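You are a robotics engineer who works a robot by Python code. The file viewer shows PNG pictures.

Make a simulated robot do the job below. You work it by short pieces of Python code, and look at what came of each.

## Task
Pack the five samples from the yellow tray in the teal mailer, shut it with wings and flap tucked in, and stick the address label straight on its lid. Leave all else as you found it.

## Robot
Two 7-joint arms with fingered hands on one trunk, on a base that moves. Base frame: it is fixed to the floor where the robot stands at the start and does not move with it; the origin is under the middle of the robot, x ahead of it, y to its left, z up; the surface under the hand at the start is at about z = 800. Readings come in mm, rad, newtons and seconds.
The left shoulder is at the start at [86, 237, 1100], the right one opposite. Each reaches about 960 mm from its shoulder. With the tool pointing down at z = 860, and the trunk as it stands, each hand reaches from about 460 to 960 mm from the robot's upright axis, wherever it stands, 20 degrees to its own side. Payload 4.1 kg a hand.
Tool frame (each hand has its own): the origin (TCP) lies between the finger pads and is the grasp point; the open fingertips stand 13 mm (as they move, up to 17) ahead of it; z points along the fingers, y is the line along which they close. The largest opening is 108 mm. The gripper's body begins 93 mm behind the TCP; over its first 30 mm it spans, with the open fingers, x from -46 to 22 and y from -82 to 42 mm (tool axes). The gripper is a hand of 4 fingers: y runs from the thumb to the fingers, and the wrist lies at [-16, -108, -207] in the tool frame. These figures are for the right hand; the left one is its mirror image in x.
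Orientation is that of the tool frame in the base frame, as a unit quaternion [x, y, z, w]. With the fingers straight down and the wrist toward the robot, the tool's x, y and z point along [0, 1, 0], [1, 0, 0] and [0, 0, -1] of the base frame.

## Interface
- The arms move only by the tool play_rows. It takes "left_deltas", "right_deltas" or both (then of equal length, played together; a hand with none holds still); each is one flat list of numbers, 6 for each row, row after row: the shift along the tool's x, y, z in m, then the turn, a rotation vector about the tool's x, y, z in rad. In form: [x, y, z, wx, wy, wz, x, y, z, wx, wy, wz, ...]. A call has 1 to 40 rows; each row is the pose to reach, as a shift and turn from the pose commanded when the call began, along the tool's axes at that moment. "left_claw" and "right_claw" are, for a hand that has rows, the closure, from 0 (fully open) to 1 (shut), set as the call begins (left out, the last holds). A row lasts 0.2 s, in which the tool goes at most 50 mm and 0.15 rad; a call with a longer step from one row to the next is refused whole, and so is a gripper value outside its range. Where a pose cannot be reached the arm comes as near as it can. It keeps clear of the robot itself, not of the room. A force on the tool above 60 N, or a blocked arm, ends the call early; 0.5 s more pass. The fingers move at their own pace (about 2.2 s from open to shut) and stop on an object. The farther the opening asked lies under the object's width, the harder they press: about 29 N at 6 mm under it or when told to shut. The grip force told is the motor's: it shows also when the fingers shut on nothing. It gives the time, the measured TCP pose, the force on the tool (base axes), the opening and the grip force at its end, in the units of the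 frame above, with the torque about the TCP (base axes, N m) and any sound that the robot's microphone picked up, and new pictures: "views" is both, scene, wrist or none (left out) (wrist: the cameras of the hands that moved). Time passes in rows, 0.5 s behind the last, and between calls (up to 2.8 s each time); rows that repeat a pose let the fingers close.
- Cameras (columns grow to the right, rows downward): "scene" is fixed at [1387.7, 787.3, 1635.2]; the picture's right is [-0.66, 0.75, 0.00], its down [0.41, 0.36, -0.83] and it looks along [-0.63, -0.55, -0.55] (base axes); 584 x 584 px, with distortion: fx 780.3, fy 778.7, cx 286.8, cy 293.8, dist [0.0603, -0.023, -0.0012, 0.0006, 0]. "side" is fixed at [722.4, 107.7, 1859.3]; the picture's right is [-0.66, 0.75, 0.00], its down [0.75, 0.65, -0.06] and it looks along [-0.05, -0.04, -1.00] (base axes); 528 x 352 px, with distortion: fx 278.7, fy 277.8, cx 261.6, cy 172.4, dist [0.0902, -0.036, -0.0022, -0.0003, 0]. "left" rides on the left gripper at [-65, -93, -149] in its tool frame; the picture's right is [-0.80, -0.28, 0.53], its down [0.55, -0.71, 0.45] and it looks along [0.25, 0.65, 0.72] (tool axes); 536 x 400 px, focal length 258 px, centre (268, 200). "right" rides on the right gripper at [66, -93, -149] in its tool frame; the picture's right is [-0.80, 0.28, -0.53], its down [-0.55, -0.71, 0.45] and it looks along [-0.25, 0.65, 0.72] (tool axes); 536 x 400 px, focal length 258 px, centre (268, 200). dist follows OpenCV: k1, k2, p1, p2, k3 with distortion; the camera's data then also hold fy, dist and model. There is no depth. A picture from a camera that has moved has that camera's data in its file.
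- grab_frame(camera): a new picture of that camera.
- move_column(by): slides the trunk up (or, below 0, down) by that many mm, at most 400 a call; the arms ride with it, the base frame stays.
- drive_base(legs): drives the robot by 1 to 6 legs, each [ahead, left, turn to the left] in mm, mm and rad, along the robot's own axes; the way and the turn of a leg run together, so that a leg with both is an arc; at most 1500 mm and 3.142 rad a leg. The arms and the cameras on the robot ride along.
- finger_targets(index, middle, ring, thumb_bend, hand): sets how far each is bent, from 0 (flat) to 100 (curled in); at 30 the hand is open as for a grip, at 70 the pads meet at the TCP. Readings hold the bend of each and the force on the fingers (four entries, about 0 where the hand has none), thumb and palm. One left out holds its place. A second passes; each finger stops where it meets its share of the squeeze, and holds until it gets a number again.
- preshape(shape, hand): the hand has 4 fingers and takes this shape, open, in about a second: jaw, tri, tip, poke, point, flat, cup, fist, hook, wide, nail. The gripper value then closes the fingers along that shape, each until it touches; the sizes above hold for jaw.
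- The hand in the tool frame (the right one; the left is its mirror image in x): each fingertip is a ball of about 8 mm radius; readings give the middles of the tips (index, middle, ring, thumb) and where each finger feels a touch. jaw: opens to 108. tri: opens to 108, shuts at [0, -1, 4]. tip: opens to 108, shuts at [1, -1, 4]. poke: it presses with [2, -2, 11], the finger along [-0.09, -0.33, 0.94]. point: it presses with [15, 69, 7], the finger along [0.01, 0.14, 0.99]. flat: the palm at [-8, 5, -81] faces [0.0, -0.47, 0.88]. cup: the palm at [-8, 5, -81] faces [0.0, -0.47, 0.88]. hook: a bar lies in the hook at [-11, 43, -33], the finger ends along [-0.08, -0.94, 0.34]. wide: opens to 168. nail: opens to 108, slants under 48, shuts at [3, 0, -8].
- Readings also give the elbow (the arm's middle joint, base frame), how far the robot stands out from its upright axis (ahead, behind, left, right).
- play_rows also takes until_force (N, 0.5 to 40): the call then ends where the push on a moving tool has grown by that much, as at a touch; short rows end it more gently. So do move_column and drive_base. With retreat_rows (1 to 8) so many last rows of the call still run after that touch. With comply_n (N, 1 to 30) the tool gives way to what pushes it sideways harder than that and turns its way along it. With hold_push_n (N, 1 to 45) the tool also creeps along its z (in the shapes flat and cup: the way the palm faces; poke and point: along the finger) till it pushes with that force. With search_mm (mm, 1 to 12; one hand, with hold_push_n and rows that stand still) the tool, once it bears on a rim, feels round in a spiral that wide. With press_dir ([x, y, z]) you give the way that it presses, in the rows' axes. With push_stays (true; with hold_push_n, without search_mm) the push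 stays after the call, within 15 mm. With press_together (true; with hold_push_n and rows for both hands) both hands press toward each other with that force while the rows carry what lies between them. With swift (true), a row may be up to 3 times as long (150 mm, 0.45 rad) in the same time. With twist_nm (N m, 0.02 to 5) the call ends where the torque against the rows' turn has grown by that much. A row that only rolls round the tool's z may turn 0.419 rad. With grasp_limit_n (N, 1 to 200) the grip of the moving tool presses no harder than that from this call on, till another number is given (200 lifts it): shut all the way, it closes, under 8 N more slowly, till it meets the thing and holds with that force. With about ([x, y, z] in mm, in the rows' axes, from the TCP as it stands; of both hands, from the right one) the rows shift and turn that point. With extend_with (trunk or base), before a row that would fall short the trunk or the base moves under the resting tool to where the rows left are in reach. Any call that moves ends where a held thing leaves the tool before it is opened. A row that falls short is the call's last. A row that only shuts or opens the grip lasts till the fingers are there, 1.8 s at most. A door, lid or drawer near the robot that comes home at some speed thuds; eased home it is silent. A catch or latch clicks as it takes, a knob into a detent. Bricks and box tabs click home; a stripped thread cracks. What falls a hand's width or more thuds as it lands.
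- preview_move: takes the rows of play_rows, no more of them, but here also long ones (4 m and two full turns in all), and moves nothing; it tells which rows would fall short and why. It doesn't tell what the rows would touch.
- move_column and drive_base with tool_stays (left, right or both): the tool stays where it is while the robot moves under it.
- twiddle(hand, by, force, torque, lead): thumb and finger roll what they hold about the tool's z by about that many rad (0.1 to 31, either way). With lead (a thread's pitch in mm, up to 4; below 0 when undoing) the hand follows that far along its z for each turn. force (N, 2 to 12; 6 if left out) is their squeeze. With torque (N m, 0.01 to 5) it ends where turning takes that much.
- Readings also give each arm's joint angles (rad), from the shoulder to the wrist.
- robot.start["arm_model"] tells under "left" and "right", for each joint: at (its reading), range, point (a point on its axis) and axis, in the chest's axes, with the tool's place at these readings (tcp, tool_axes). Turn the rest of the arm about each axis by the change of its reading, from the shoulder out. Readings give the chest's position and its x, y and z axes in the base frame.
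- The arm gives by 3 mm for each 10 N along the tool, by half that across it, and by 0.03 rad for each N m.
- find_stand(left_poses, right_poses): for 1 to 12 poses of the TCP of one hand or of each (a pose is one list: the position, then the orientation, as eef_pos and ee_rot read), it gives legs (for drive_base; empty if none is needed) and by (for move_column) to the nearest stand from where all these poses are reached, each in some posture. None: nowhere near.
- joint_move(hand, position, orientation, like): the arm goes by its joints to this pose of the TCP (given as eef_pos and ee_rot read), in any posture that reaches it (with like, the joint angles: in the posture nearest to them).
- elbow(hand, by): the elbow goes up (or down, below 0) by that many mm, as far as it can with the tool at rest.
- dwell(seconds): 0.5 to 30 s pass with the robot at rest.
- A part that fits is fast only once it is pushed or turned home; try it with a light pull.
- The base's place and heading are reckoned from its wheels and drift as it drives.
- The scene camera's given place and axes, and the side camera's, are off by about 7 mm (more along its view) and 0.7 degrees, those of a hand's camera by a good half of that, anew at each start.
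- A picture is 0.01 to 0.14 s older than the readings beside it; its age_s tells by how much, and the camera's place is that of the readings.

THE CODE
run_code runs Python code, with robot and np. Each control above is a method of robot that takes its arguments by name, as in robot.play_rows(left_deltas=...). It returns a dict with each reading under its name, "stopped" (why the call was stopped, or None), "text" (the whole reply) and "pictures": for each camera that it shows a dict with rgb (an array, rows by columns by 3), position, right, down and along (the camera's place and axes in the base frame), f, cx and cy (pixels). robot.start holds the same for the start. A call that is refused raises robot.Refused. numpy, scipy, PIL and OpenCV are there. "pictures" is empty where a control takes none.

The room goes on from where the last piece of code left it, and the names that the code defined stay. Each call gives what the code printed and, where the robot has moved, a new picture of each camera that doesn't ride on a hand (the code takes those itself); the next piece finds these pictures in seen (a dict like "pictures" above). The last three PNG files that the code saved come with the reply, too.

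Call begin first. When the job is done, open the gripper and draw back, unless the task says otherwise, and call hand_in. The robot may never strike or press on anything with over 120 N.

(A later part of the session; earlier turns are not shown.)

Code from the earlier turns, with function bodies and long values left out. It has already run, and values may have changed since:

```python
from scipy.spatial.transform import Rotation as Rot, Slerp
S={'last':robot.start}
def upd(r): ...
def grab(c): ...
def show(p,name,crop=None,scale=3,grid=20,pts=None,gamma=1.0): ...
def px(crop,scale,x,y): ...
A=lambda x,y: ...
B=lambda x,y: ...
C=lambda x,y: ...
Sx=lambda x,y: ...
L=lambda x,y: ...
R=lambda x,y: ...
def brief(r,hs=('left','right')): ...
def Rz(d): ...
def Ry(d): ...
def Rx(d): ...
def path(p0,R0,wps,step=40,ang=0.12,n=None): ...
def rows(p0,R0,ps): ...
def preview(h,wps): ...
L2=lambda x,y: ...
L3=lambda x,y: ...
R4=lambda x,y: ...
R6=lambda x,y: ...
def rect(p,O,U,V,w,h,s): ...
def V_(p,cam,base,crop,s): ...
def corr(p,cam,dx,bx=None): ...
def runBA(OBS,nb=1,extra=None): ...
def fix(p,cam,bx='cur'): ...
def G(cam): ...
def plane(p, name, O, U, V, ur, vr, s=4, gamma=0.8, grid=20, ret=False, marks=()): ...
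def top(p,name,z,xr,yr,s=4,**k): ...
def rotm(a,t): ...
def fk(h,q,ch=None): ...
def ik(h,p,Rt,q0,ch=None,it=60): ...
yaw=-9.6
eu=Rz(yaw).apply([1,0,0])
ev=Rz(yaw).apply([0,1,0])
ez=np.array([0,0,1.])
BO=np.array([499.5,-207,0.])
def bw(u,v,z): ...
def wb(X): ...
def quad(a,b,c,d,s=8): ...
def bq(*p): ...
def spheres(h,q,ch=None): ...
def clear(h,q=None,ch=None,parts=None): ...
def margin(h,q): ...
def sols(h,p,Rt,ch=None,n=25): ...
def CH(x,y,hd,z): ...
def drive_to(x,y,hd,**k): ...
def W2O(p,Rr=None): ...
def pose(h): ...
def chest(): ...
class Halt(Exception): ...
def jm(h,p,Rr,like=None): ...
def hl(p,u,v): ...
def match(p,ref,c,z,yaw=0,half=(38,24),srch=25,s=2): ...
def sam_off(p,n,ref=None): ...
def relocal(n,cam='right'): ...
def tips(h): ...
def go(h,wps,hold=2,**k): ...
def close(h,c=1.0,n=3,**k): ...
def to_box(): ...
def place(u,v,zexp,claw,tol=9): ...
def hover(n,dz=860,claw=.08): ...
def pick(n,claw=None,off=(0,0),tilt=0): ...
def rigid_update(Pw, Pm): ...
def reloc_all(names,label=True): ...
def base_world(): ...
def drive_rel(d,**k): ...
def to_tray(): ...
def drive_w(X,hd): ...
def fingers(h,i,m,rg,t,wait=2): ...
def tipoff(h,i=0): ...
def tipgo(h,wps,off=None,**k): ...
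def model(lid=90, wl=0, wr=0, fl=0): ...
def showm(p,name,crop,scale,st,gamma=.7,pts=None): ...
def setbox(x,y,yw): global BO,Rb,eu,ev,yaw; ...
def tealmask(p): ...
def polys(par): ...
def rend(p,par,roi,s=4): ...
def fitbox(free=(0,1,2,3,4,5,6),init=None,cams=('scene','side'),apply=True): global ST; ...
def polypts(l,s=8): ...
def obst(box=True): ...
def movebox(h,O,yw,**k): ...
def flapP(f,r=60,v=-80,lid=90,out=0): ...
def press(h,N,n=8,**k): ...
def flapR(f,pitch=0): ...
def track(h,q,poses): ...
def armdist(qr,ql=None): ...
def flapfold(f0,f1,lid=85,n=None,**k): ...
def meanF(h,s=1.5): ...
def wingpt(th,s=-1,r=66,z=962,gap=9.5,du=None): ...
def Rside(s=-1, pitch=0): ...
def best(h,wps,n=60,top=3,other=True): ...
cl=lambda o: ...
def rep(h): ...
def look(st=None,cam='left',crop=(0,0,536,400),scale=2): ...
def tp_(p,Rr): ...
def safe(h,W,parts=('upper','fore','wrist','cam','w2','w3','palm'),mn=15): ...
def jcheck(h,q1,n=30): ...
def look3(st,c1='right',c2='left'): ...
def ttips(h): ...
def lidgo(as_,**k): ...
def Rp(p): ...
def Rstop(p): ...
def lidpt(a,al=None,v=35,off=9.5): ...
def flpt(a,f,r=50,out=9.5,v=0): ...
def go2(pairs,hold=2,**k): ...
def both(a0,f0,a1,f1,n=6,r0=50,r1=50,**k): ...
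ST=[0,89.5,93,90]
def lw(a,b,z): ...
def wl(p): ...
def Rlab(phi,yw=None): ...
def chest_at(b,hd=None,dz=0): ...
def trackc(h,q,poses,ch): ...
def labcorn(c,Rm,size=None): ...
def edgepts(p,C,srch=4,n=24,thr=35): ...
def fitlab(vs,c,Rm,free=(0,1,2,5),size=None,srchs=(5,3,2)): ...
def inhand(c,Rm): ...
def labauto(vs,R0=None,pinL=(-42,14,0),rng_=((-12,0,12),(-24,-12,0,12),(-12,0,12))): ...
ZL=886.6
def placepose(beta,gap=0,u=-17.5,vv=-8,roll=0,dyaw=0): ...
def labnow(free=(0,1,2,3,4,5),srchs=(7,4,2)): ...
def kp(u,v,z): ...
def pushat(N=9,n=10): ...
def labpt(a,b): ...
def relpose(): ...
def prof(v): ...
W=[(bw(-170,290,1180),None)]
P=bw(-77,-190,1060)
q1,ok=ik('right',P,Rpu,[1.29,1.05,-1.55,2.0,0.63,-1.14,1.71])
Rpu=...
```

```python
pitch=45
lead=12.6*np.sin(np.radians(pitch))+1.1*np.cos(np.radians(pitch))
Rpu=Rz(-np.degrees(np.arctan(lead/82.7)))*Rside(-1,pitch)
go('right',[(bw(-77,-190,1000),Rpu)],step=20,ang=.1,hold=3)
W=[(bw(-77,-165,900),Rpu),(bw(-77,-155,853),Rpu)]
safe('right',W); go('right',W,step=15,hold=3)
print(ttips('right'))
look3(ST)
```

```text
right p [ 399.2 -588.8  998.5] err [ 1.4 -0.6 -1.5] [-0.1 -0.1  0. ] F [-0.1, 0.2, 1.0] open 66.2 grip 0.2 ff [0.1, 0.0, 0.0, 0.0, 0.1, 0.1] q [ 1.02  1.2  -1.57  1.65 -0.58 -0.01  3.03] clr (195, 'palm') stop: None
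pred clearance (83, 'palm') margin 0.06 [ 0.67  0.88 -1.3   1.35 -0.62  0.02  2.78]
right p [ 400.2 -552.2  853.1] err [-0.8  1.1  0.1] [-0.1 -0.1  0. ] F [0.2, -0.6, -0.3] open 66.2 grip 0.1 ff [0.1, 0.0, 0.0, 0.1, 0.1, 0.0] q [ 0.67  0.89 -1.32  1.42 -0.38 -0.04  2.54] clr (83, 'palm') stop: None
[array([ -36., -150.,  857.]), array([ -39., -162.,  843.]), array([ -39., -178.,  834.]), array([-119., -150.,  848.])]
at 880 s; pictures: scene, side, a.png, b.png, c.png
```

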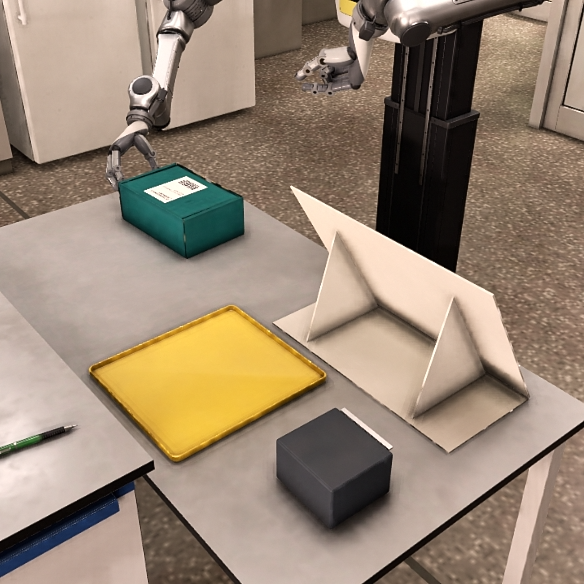

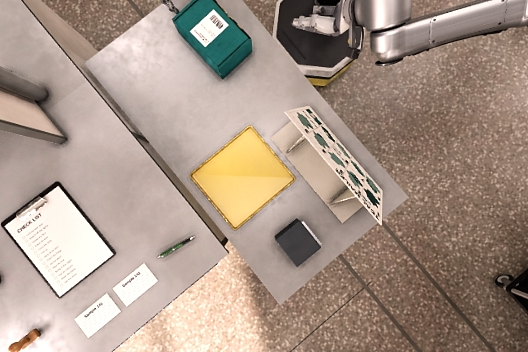

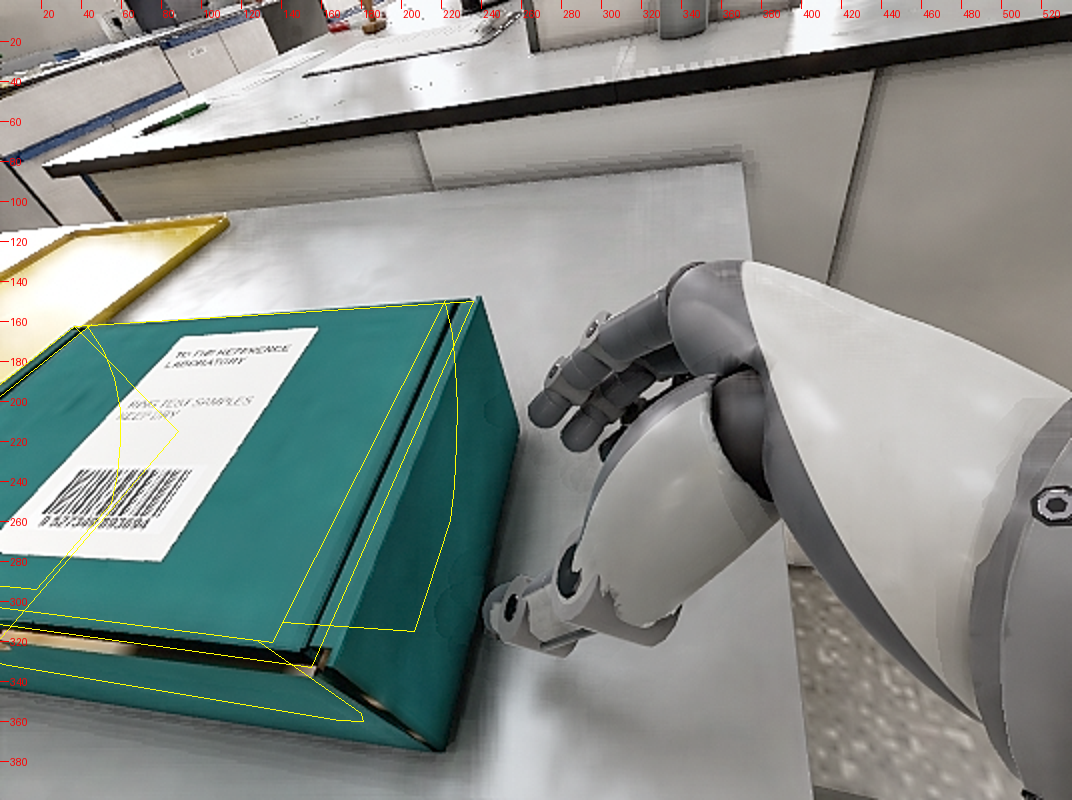

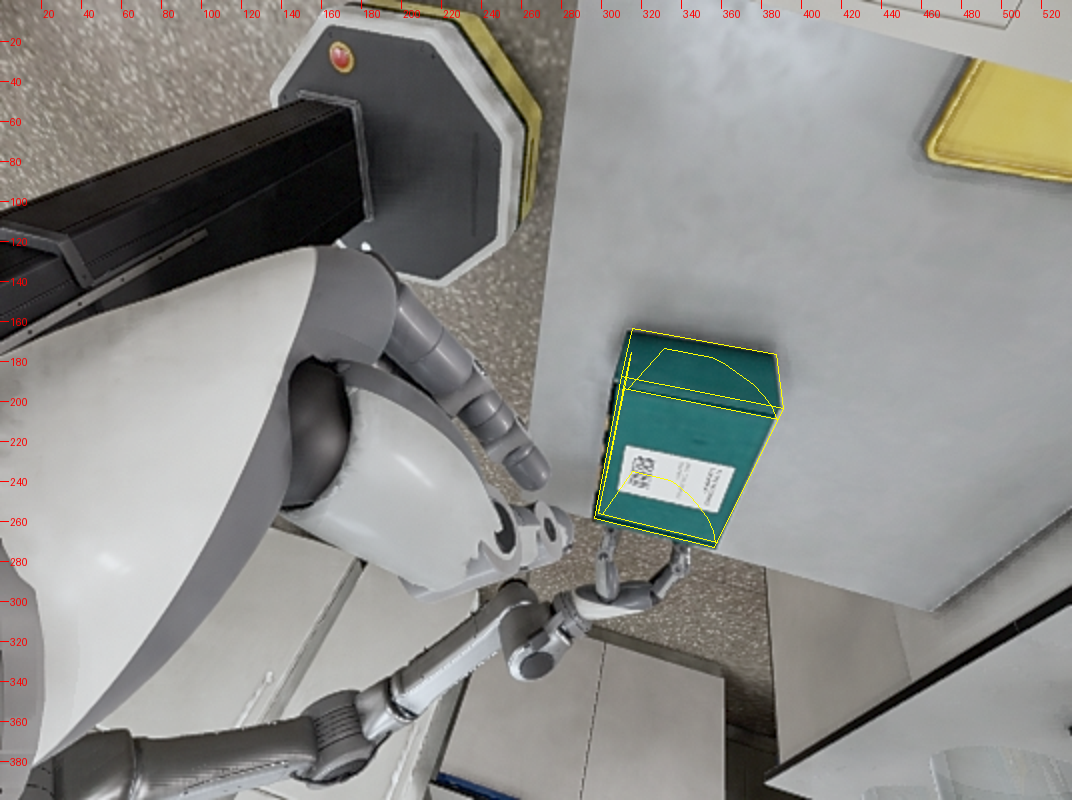

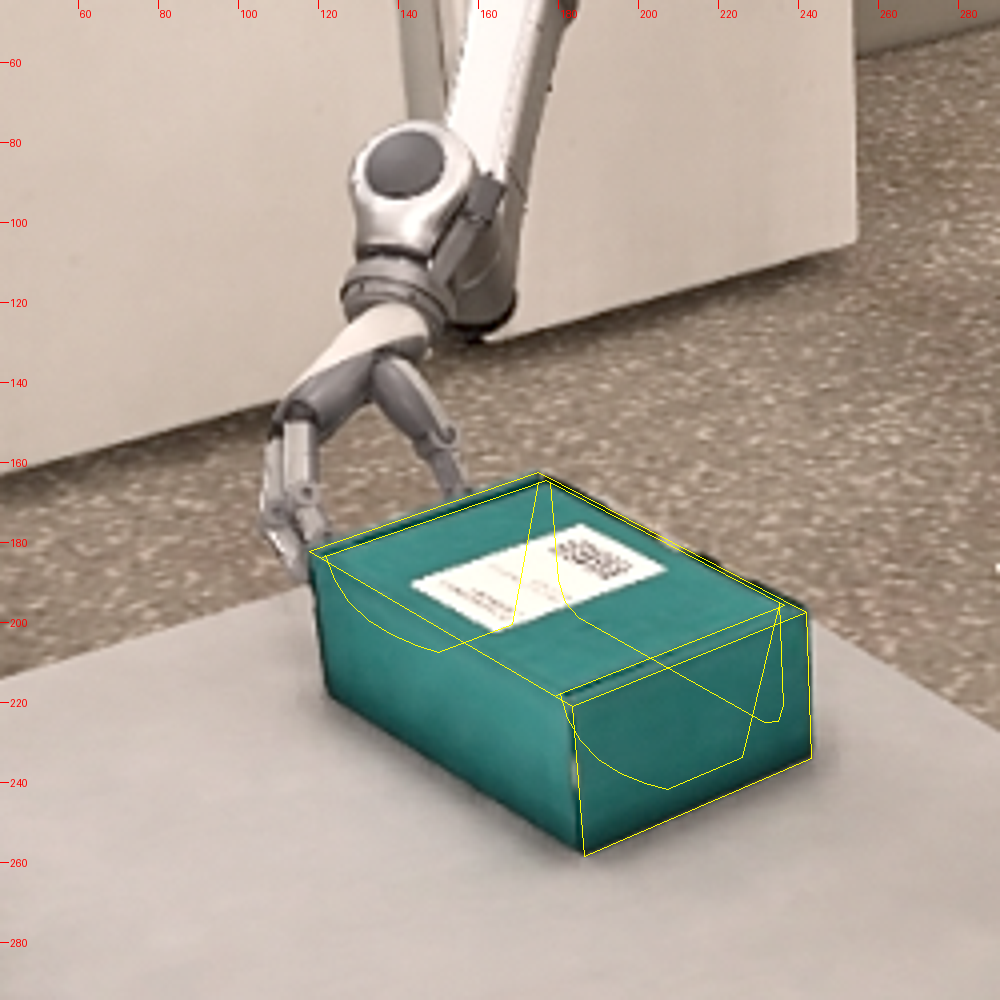

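```python
Pa=bw(-77,-132,853); Ra=Rpu
Pb=np.array([499.5,-207,0])+Rz(-9.6).apply([-77,-132,853]); Rb_=Rz(-9.6-yaw)*Rpu
dy=-9.6-yaw
print(Pa,Pb,dy)
go('right',[(Pa,Ra)],step=3,hold=1,until_force=5)
r=go('right',[((Pa+Pb)/2,Rz(dy/2)*Ra)],step=4,hold=2,until_force=5)
par=fitbox(free=(0,1,2),init={0:496,1:-306,2:-7.5}); obst()
print(ttips('right'))
look3(ST)
```

```text
[ 403.14 -530.43  853.  ] [ 401.56 -324.31  853.  ] -4.242152378246824
right p [ 403.1 -530.8  851.9] err [-0.  -0.4 -1.1] [0.3 0.3 0. ] F [-0.5, 0.0, -0.1] open 64.7 grip 0.1 ff [0.1, 0.1, 0.0, 0.0, 0.1, 0.0] q [ 0.7   0.87 -1.36  1.43 -0.36 -0.08  2.55] clr (62, 'palm') stop: None
right p [ 403.4 -425.8  855. ] err [1.1 1.6 2. ] [ 0.1 -0.2 -0.1] F [0.0, -0.4, 0.6] open 64.6 grip 0.0 ff [0.7, 0.1, 0.0, 0.0, 0.0, 0.0] q [ 0.77  0.73 -1.46  1.54 -0.28 -0.38  2.53] clr (-7, 'palm') stop: None
fit x,y,yaw,lid,wl,wr,fl [ 499.6 -305.7   -8.6    0.    89.5   93.    90. ]
[array([ -36., -128.,  858.]), array([ -38., -141.,  844.]), array([ -38., -156.,  836.]), array([-118., -131.,  851.])]
at 889 s; pictures: scene, side, a.png, b.png, c.png
```

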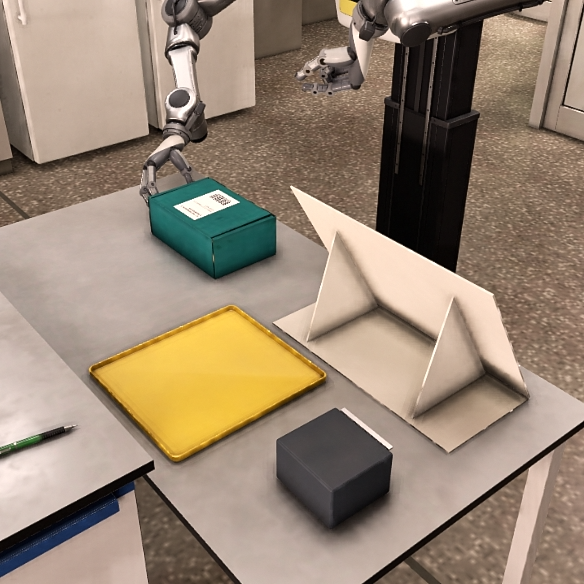

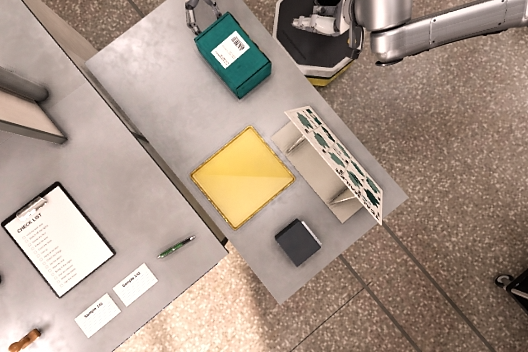

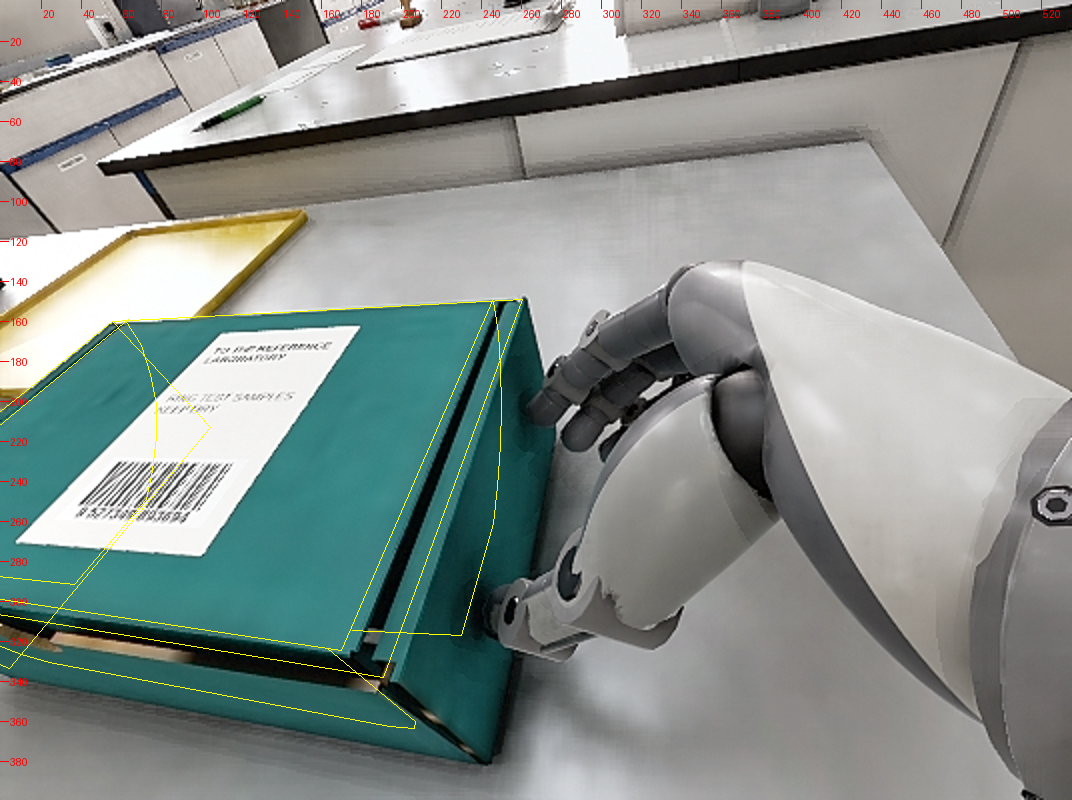

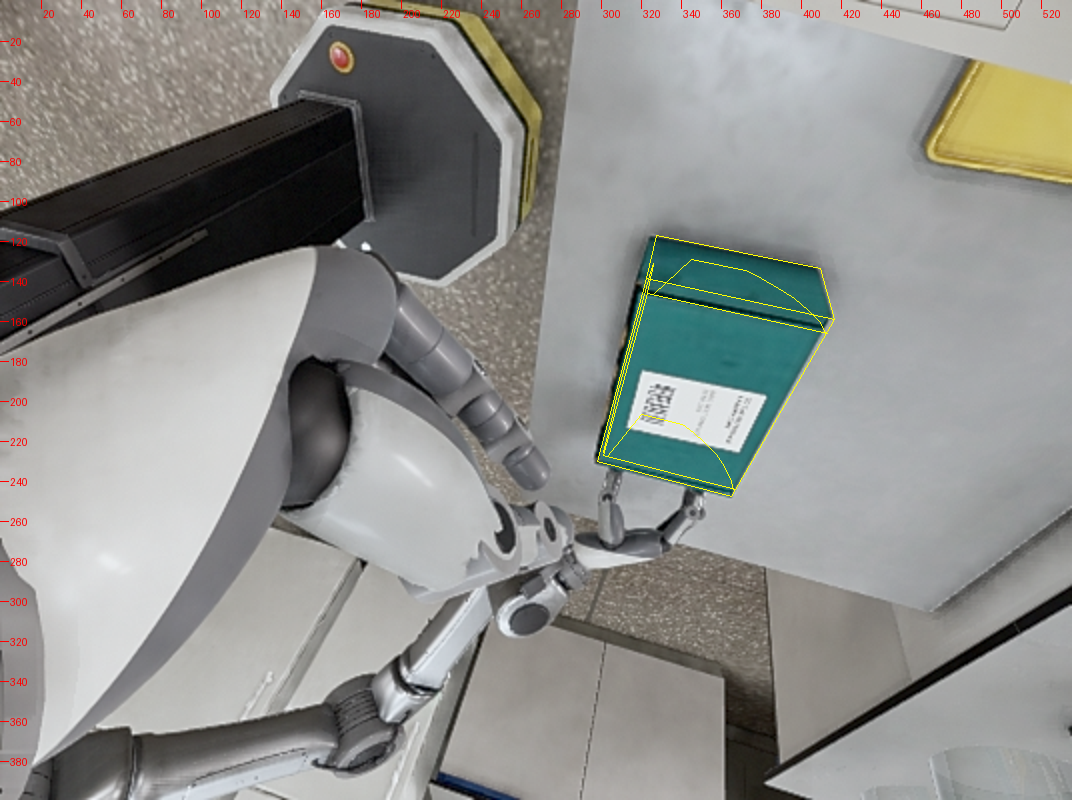

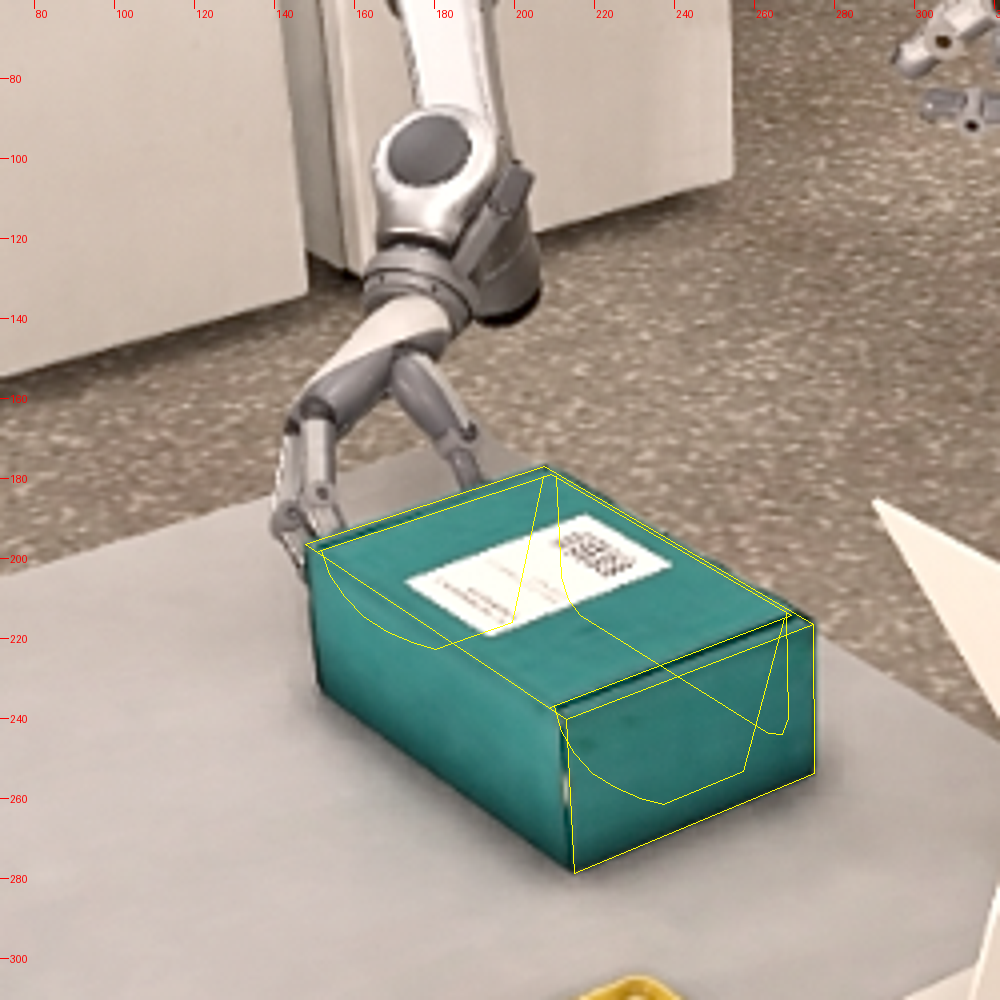

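```python
r=go('right',[(Pb+np.array([-2,-2,0]),Rz(dy+1.0)*Ra)],step=4,hold=2,until_force=5)
p0=pose('right')[0]
go('right',[(p0-ev*35+ez*8,None)],step=8)
par=fitbox(free=(0,1,2),init={0:499.5,1:-207,2:-9.6}); obst()
cB,RB_=relpose()
print(BO-np.array([499.5,-207,0]),yaw)
look3(ST)
```

```text
right p [ 395.9 -328.2  852.3] err [-3.7 -1.9 -0.7] [ 0.1 -0.1  0.1] F [0.0, -0.6, -0.2] open 65.7 grip 0.1 ff [0.1, 0.0, 0.0, 0.0, 0.0, 0.1] q [ 0.82  0.55 -1.54  1.53 -0.25 -0.58  2.55] clr (-11, 'palm') stop: None
right p [ 392.5 -361.4  860.1] err [ 1.8  1.4 -0.2] [-0.1  0.1  0. ] F [-0.3, -0.3, 0.8] open 65.7 grip 0.1 ff [0.0, 0.0, 0.1, 0.0, 0.1, 0.0] q [ 0.82  0.64 -1.53  1.59 -0.25 -0.56  2.55] clr (14, 'palm') stop: None
fit x,y,yaw,lid,wl,wr,fl [ 504.6 -209.5   -9.9    0.    89.5   93.    90. ]
fit x,y,yaw,lid,wl,wr,fl [ 504.6 -209.5   -9.9    0.    89.5   93.    90. ]
label c [ 433.  -205.8  891.3] ypr [-7.5 -1.   0. ] size [115.5  76.5] n [[23, 24, 24, 24], [24, 24, 24, 24]] med 0.25
  label in box [-71.2  -8.5 891.3] 2.4
[ 5.14 -2.55  0.  ] -9.869890145191166
at 896 s; pictures: scene, side, a.png, b.png, c.png
```

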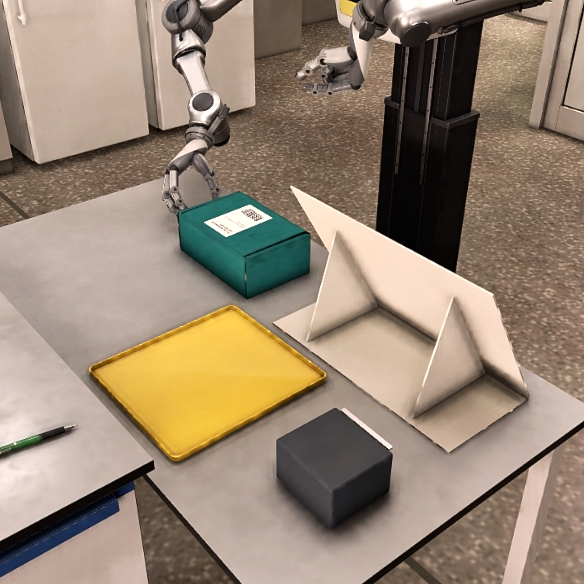

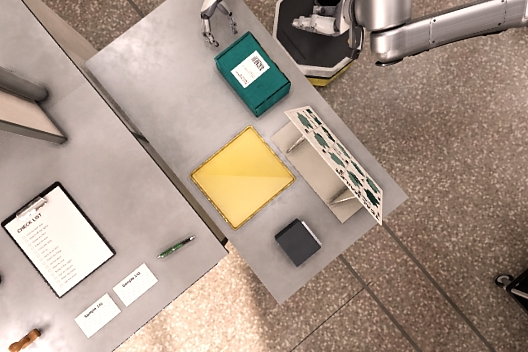

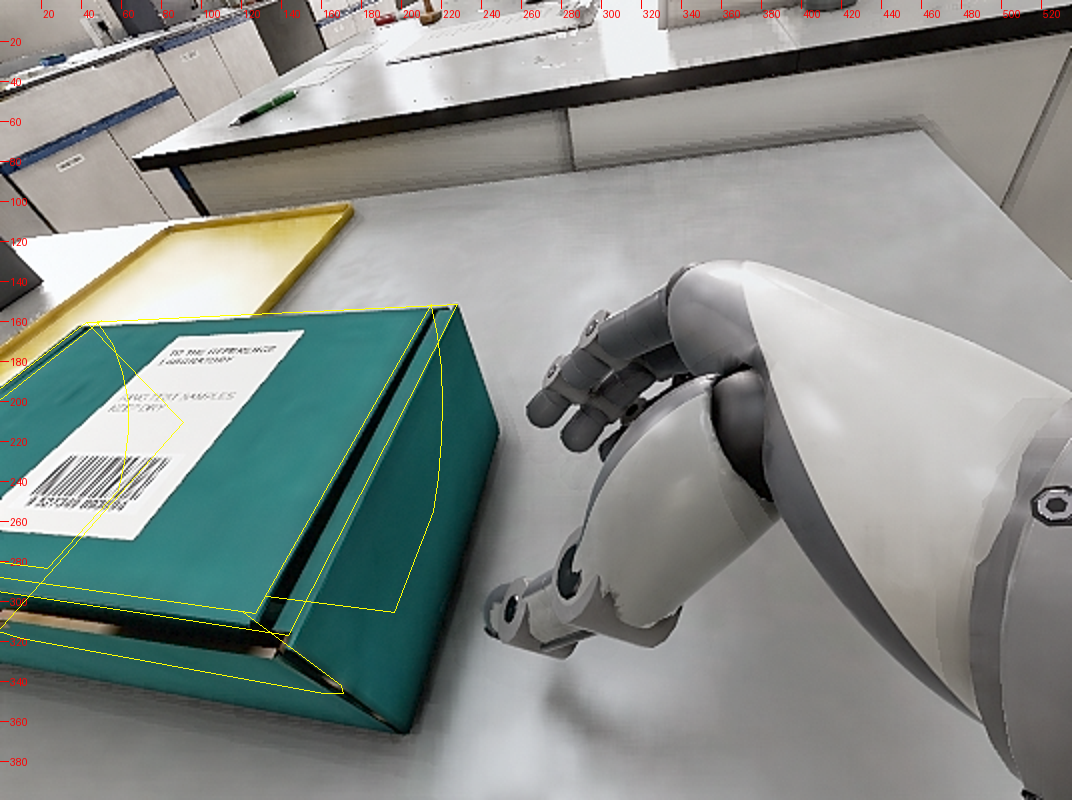

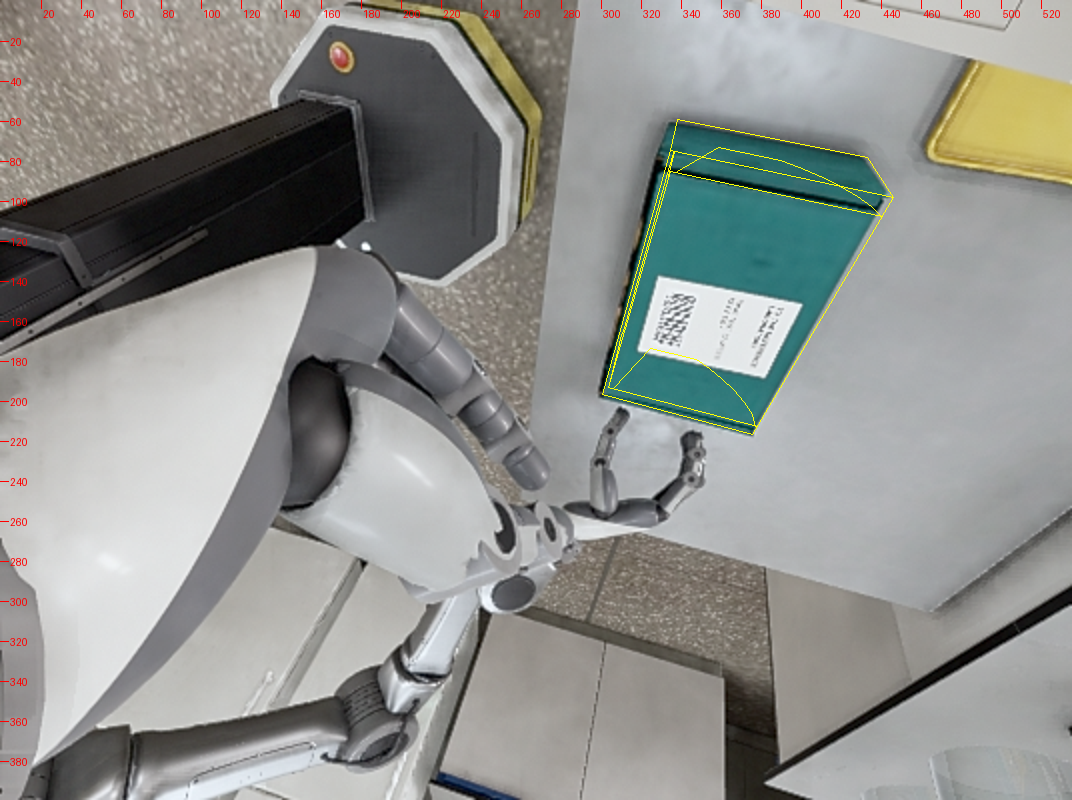

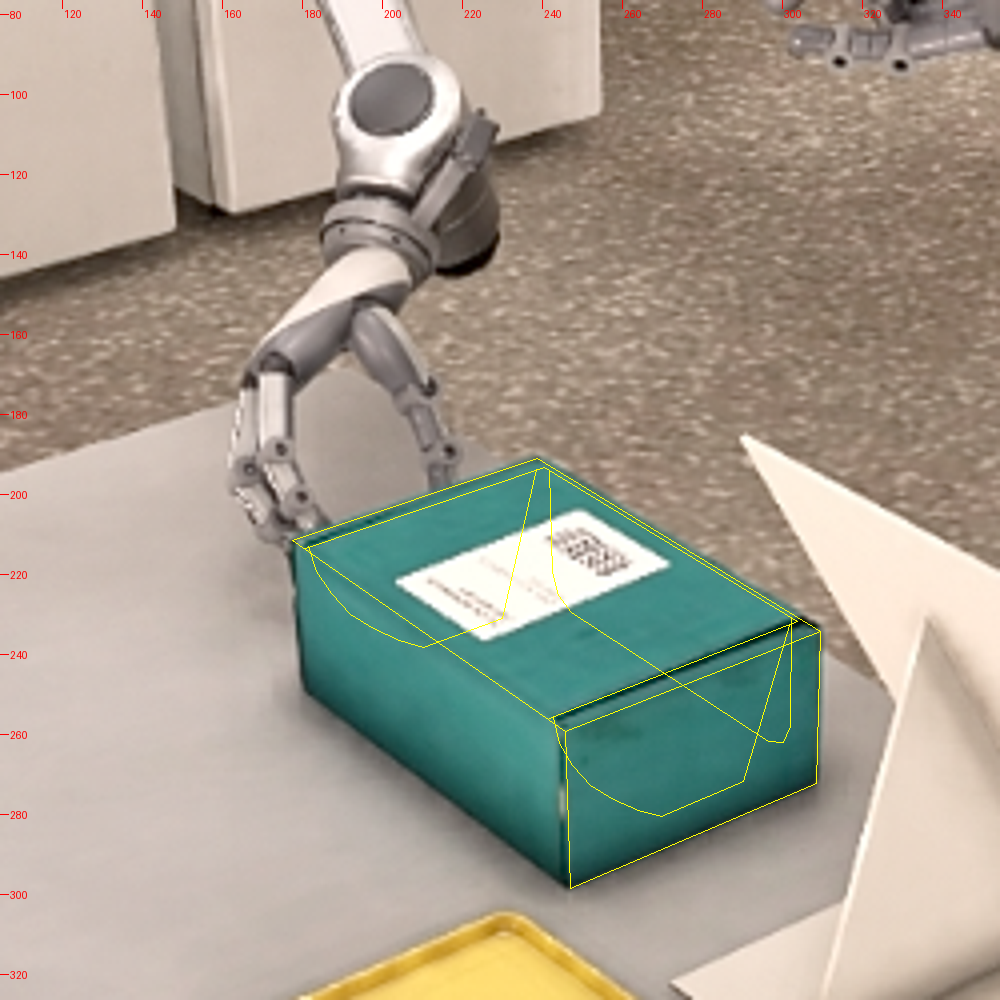

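```python
def lidang(c=None):
    global cB,RB_
    vs=[G('scene'),G('side'),G('left'),G('right')]
    o=[]
    for nm,vv in(('sc',vs[:2]),('L',vs[2:3]),('R',vs[3:])):
        try:
            print(nm,end=' ');c2,R2,_=fitlab(vv,cB,RB_,free=(0,1,2,3,4,5),srchs=(8,5,3,2))
            if nm=='sc': o=(c2,R2)
        except Exception as e: print('fail',e)
    cB,RB_=o
lidang()
for k in range(2):
    upd(robot.dwell(seconds=20)); lidang()
show(G('right'),'a.png',(0,130,300,400),3.6)
show(G('scene'),'c.png',(160,170,330,310),6)
```

```text
sc label c [ 432.7 -204.9  892.2] ypr [-9.1  1.6 -0.4] size [115.5  76.5] n [[24, 24, 24, 24], [24, 24, 24, 24]] med 0.09
L label c [ 427.7 -205.9  892.6] ypr [-8.4  2.2 -1.1] size [115.5  76.5] n [[24, 24, 24, 24]] med 0.08
R label c [ 428.4 -204.6  889.6] ypr [-8.2  1.5  0.4] size [115.5  76.5] n [[18, 21, 24, 24]] med 0.09
sc label c [ 432.7 -204.9  892.2] ypr [-9.1  1.6 -0.4] size [115.5  76.5] n [[24, 24, 24, 24], [24, 24, 24, 24]] med 0.09
L label c [ 427.6 -206.1  892.7] ypr [-8.5  2.2 -1.1] size [115.5  76.5] n [[24, 24, 24, 24]] med 0.07
R label c [ 428.2 -204.6  889.8] ypr [-8.2  1.6  0.4] size [115.5  76.5] n [[18, 21, 24, 24]] med 0.1
sc label c [ 432.8 -204.9  892.2] ypr [-9.1  1.6 -0.4] size [115.5  76.5] n [[24, 24, 24, 24], [24, 24, 24, 24]] med 0.09
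L label c [ 427.6 -206.1  892.7] ypr [-8.5  2.3 -1.1] size [115.5  76.5] n [[24, 24, 24, 24]] med 0.07
R label c [ 428.2 -204.6  889.8] ypr [-8.2  1.6  0.4] size [115.5  76.5] n [[18, 21, 24, 24]] med 0.1
at 936 s; pictures: scene, side, a.png, c.png
```

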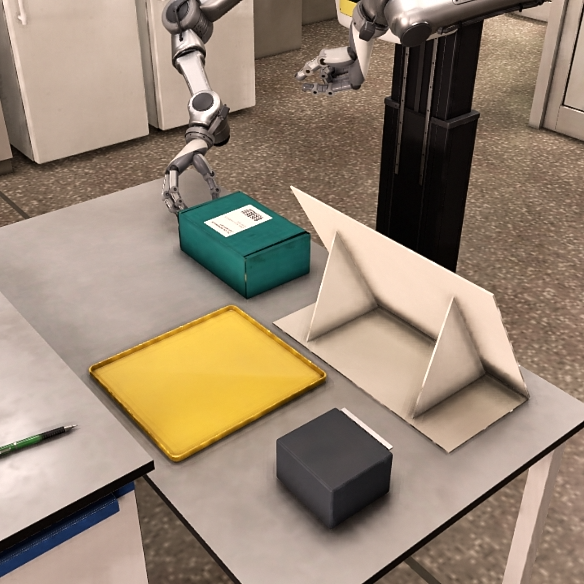

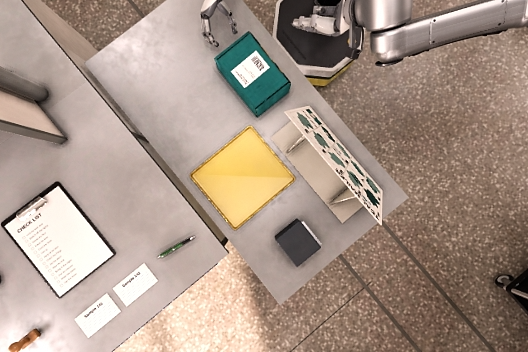

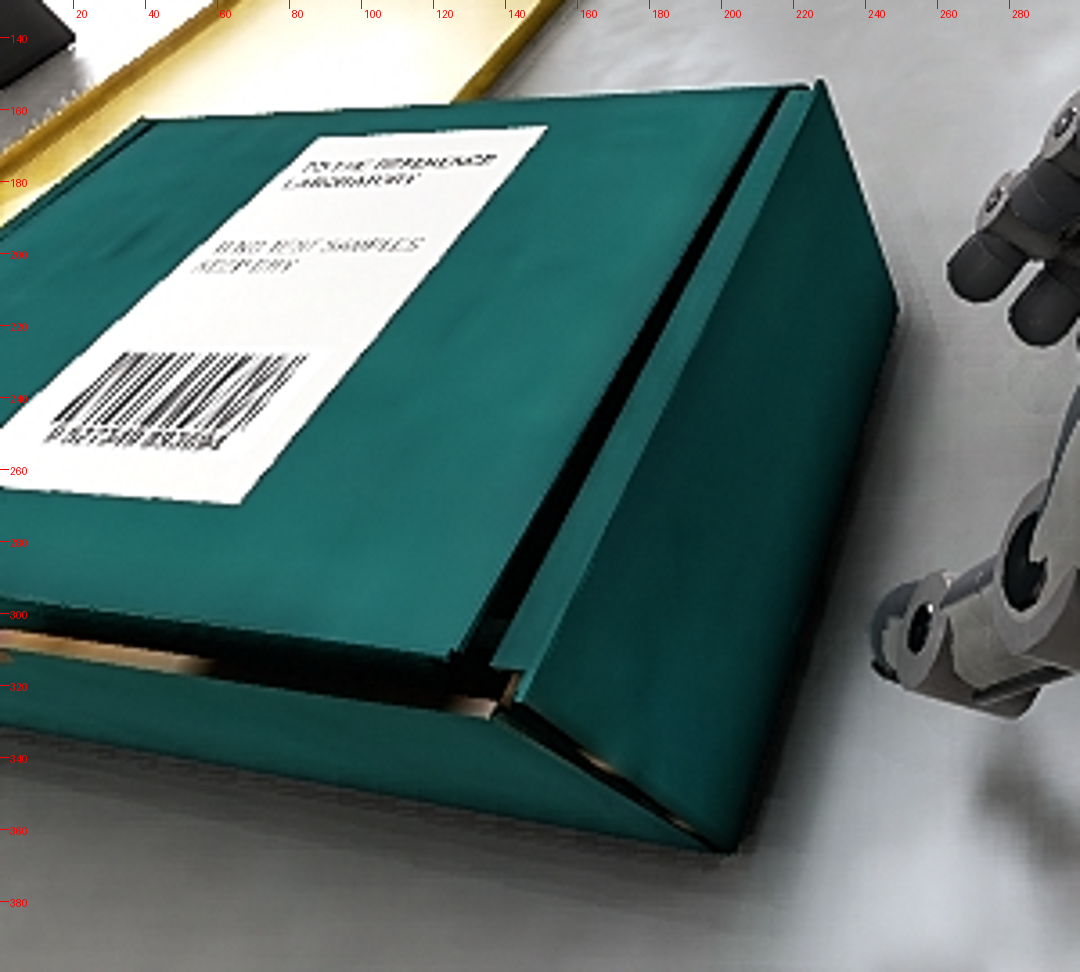

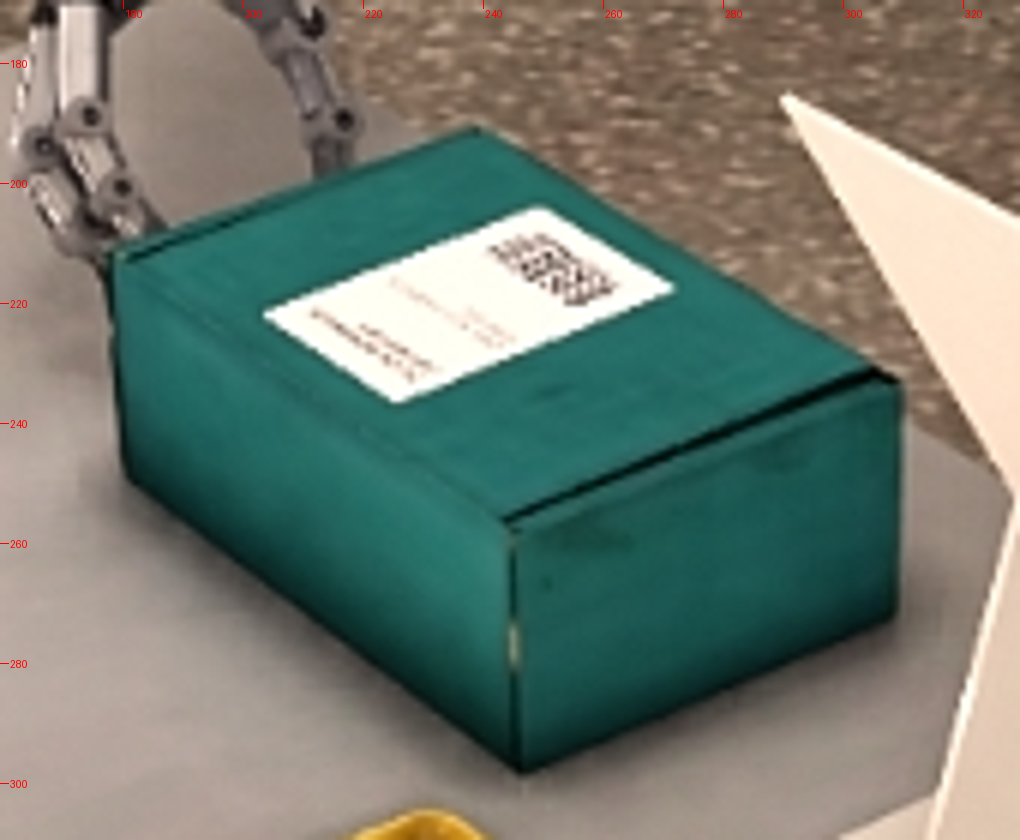

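```python
go('right',[(bw(-100,-165,950),None)],step=15)
upd(robot.preshape(shape='poke',hand='right')); upd(robot.dwell(seconds=2))
Rq=Rside(-1,72)
offT=np.array(S['last']['right_fingertips'][0]); print(offT)
def kq(u,v,z): return (bw(u,v,z+8)-Rq.apply(offT),Rq)
W=[kq(-130,-70,945),kq(-130,-70,908)]
preview('right',W+[kq(-130,-70,885)])
go('right',W,step=12,hold=2)
print(ttips('right'))
r=go('right',[kq(-130,-70,884)],step=1.5,hold=2,until_force=4.5)
print(ttips('right'))
dn=[float(x) for x in Rq.inv().apply(-ez)]
r=upd(robot.play_rows(right_deltas=[0.]*6*15,hold_push_n=5,press_dir=dn)); print(wb(tips('right')[0]),r['right_mean force'],r['right_finger forces'])
p0=pose('right')[0]
go('right',[(p0+ez*12,Rq)],step=2,quiet=True)
go('right',[kq(-60,-150,930)],step=15,hold=3)
RB_=Rz(-9.1)*Rot.from_euler('Y',-0.5,degrees=True); cB=cB-ez*2.5
lidang()
show(G('right'),'a.png',None,2)
show(G('scene'),'c.png',(160,170,330,310),6)
plane(G('left'),'b.png',bw(0,0,ZL),ev,eu,(135,-135),(20,-175),4,grid=20)
```

```text
right p [ 379.3 -354.7  948.2] err [ 1.5  0.3 -1.8] [0. 0. 0.] F [-0.2, 0.8, -0.4] open 65.7 grip 0.1 ff [0.0, 0.0, 0.0, 0.2, 0.0, 0.0] q [ 0.97  0.75 -1.58  1.87 -0.09 -0.73  2.52] clr (140, 'palm') stop: None
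[ 3.4 -0.7  2.6]
every row is in reach
right fingertips at the last pose, as now bent (base frame): [[371.0, -226.0, 895.0], [364.0, -253.0, 942.0], [359.0, -272.0, 945.0], [367.0, -237.0, 940.0]]
right p [ 364.9 -261.8  919.7] err [ 0.3 -1.5  2.3] [ 0.1  0.2 -0.3] F [0.3, -0.5, -0.8] open 0.0 grip 0.0 ff [0.0, 0.0, 0.0, 0.1, 0.0, 0.0] q [ 1.3   0.41 -1.8   1.81  0.38 -1.12  2.28] clr (88, 'palm') stop: None
[array([-129.,  -71.,  918.]), array([-133.,  -99.,  965.]), array([-135., -120.,  967.]), array([-132.,  -82.,  964.])]
right p [ 364.9 -259.8  897.2] err [0.3 0.5 3.8] [-0.5 -0.1  0.1] F [1.3, 1.0, 0.8] open 0.0 grip 0.2 ff [0.5, 0.0, 0.0, 0.0, 0.1, 0.0] q [ 1.27  0.38 -1.83  1.76  0.35 -1.09  2.29] clr (63, 'palm') stop: stopped in row 19 (right hand): the force on the tool changed by as much as was asked; the commanded pose now lies on the row's line, as far along as the tool got
[array([-130.,  -71.,  895.]), array([-133.,  -97.,  943.]), array([-135., -117.,  945.]), array([-132.,  -80.,  941.])]
[-130.19  -70.66  894.7 ] [-0.86, 0.01, 4.85] [5.3, 0.0, 0.0, 0.0, 0.1, 0.0]
right p [ 420.4 -353.3  941.5] err [ 0.6 -2.2  2.1] [-0.3  0.1  0.2] F [0.5, -0.3, 0.5] open 0.0 grip 0.0 ff [0.0, 0.1, 0.1, 0.0, 0.0, 0.1] q [ 1.34  0.6  -1.8   1.78  0.43 -0.92  2.16] clr (134, 'palm') stop: None
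sc label c [ 432.7 -204.9  889.3] ypr [-9.1 -0.7 -0.5] size [115.5  76.5] n [[24, 24, 24, 24], [24, 24, 24, 24]] med 0.08
L label c [ 427.5 -206.4  889.5] ypr [-8.5 -0.  -1.2] size [115.5  76.5] n [[24, 24, 24, 24]] med 0.08
R label c [ 428.4 -207.8  887.7] ypr [-8.3 -0.6  0.7] size [115.5  76.5] n [[17, 20, 24, 24]] med 0.09
at 957 s; pictures: scene, side, a.png, c.png, b.png
```

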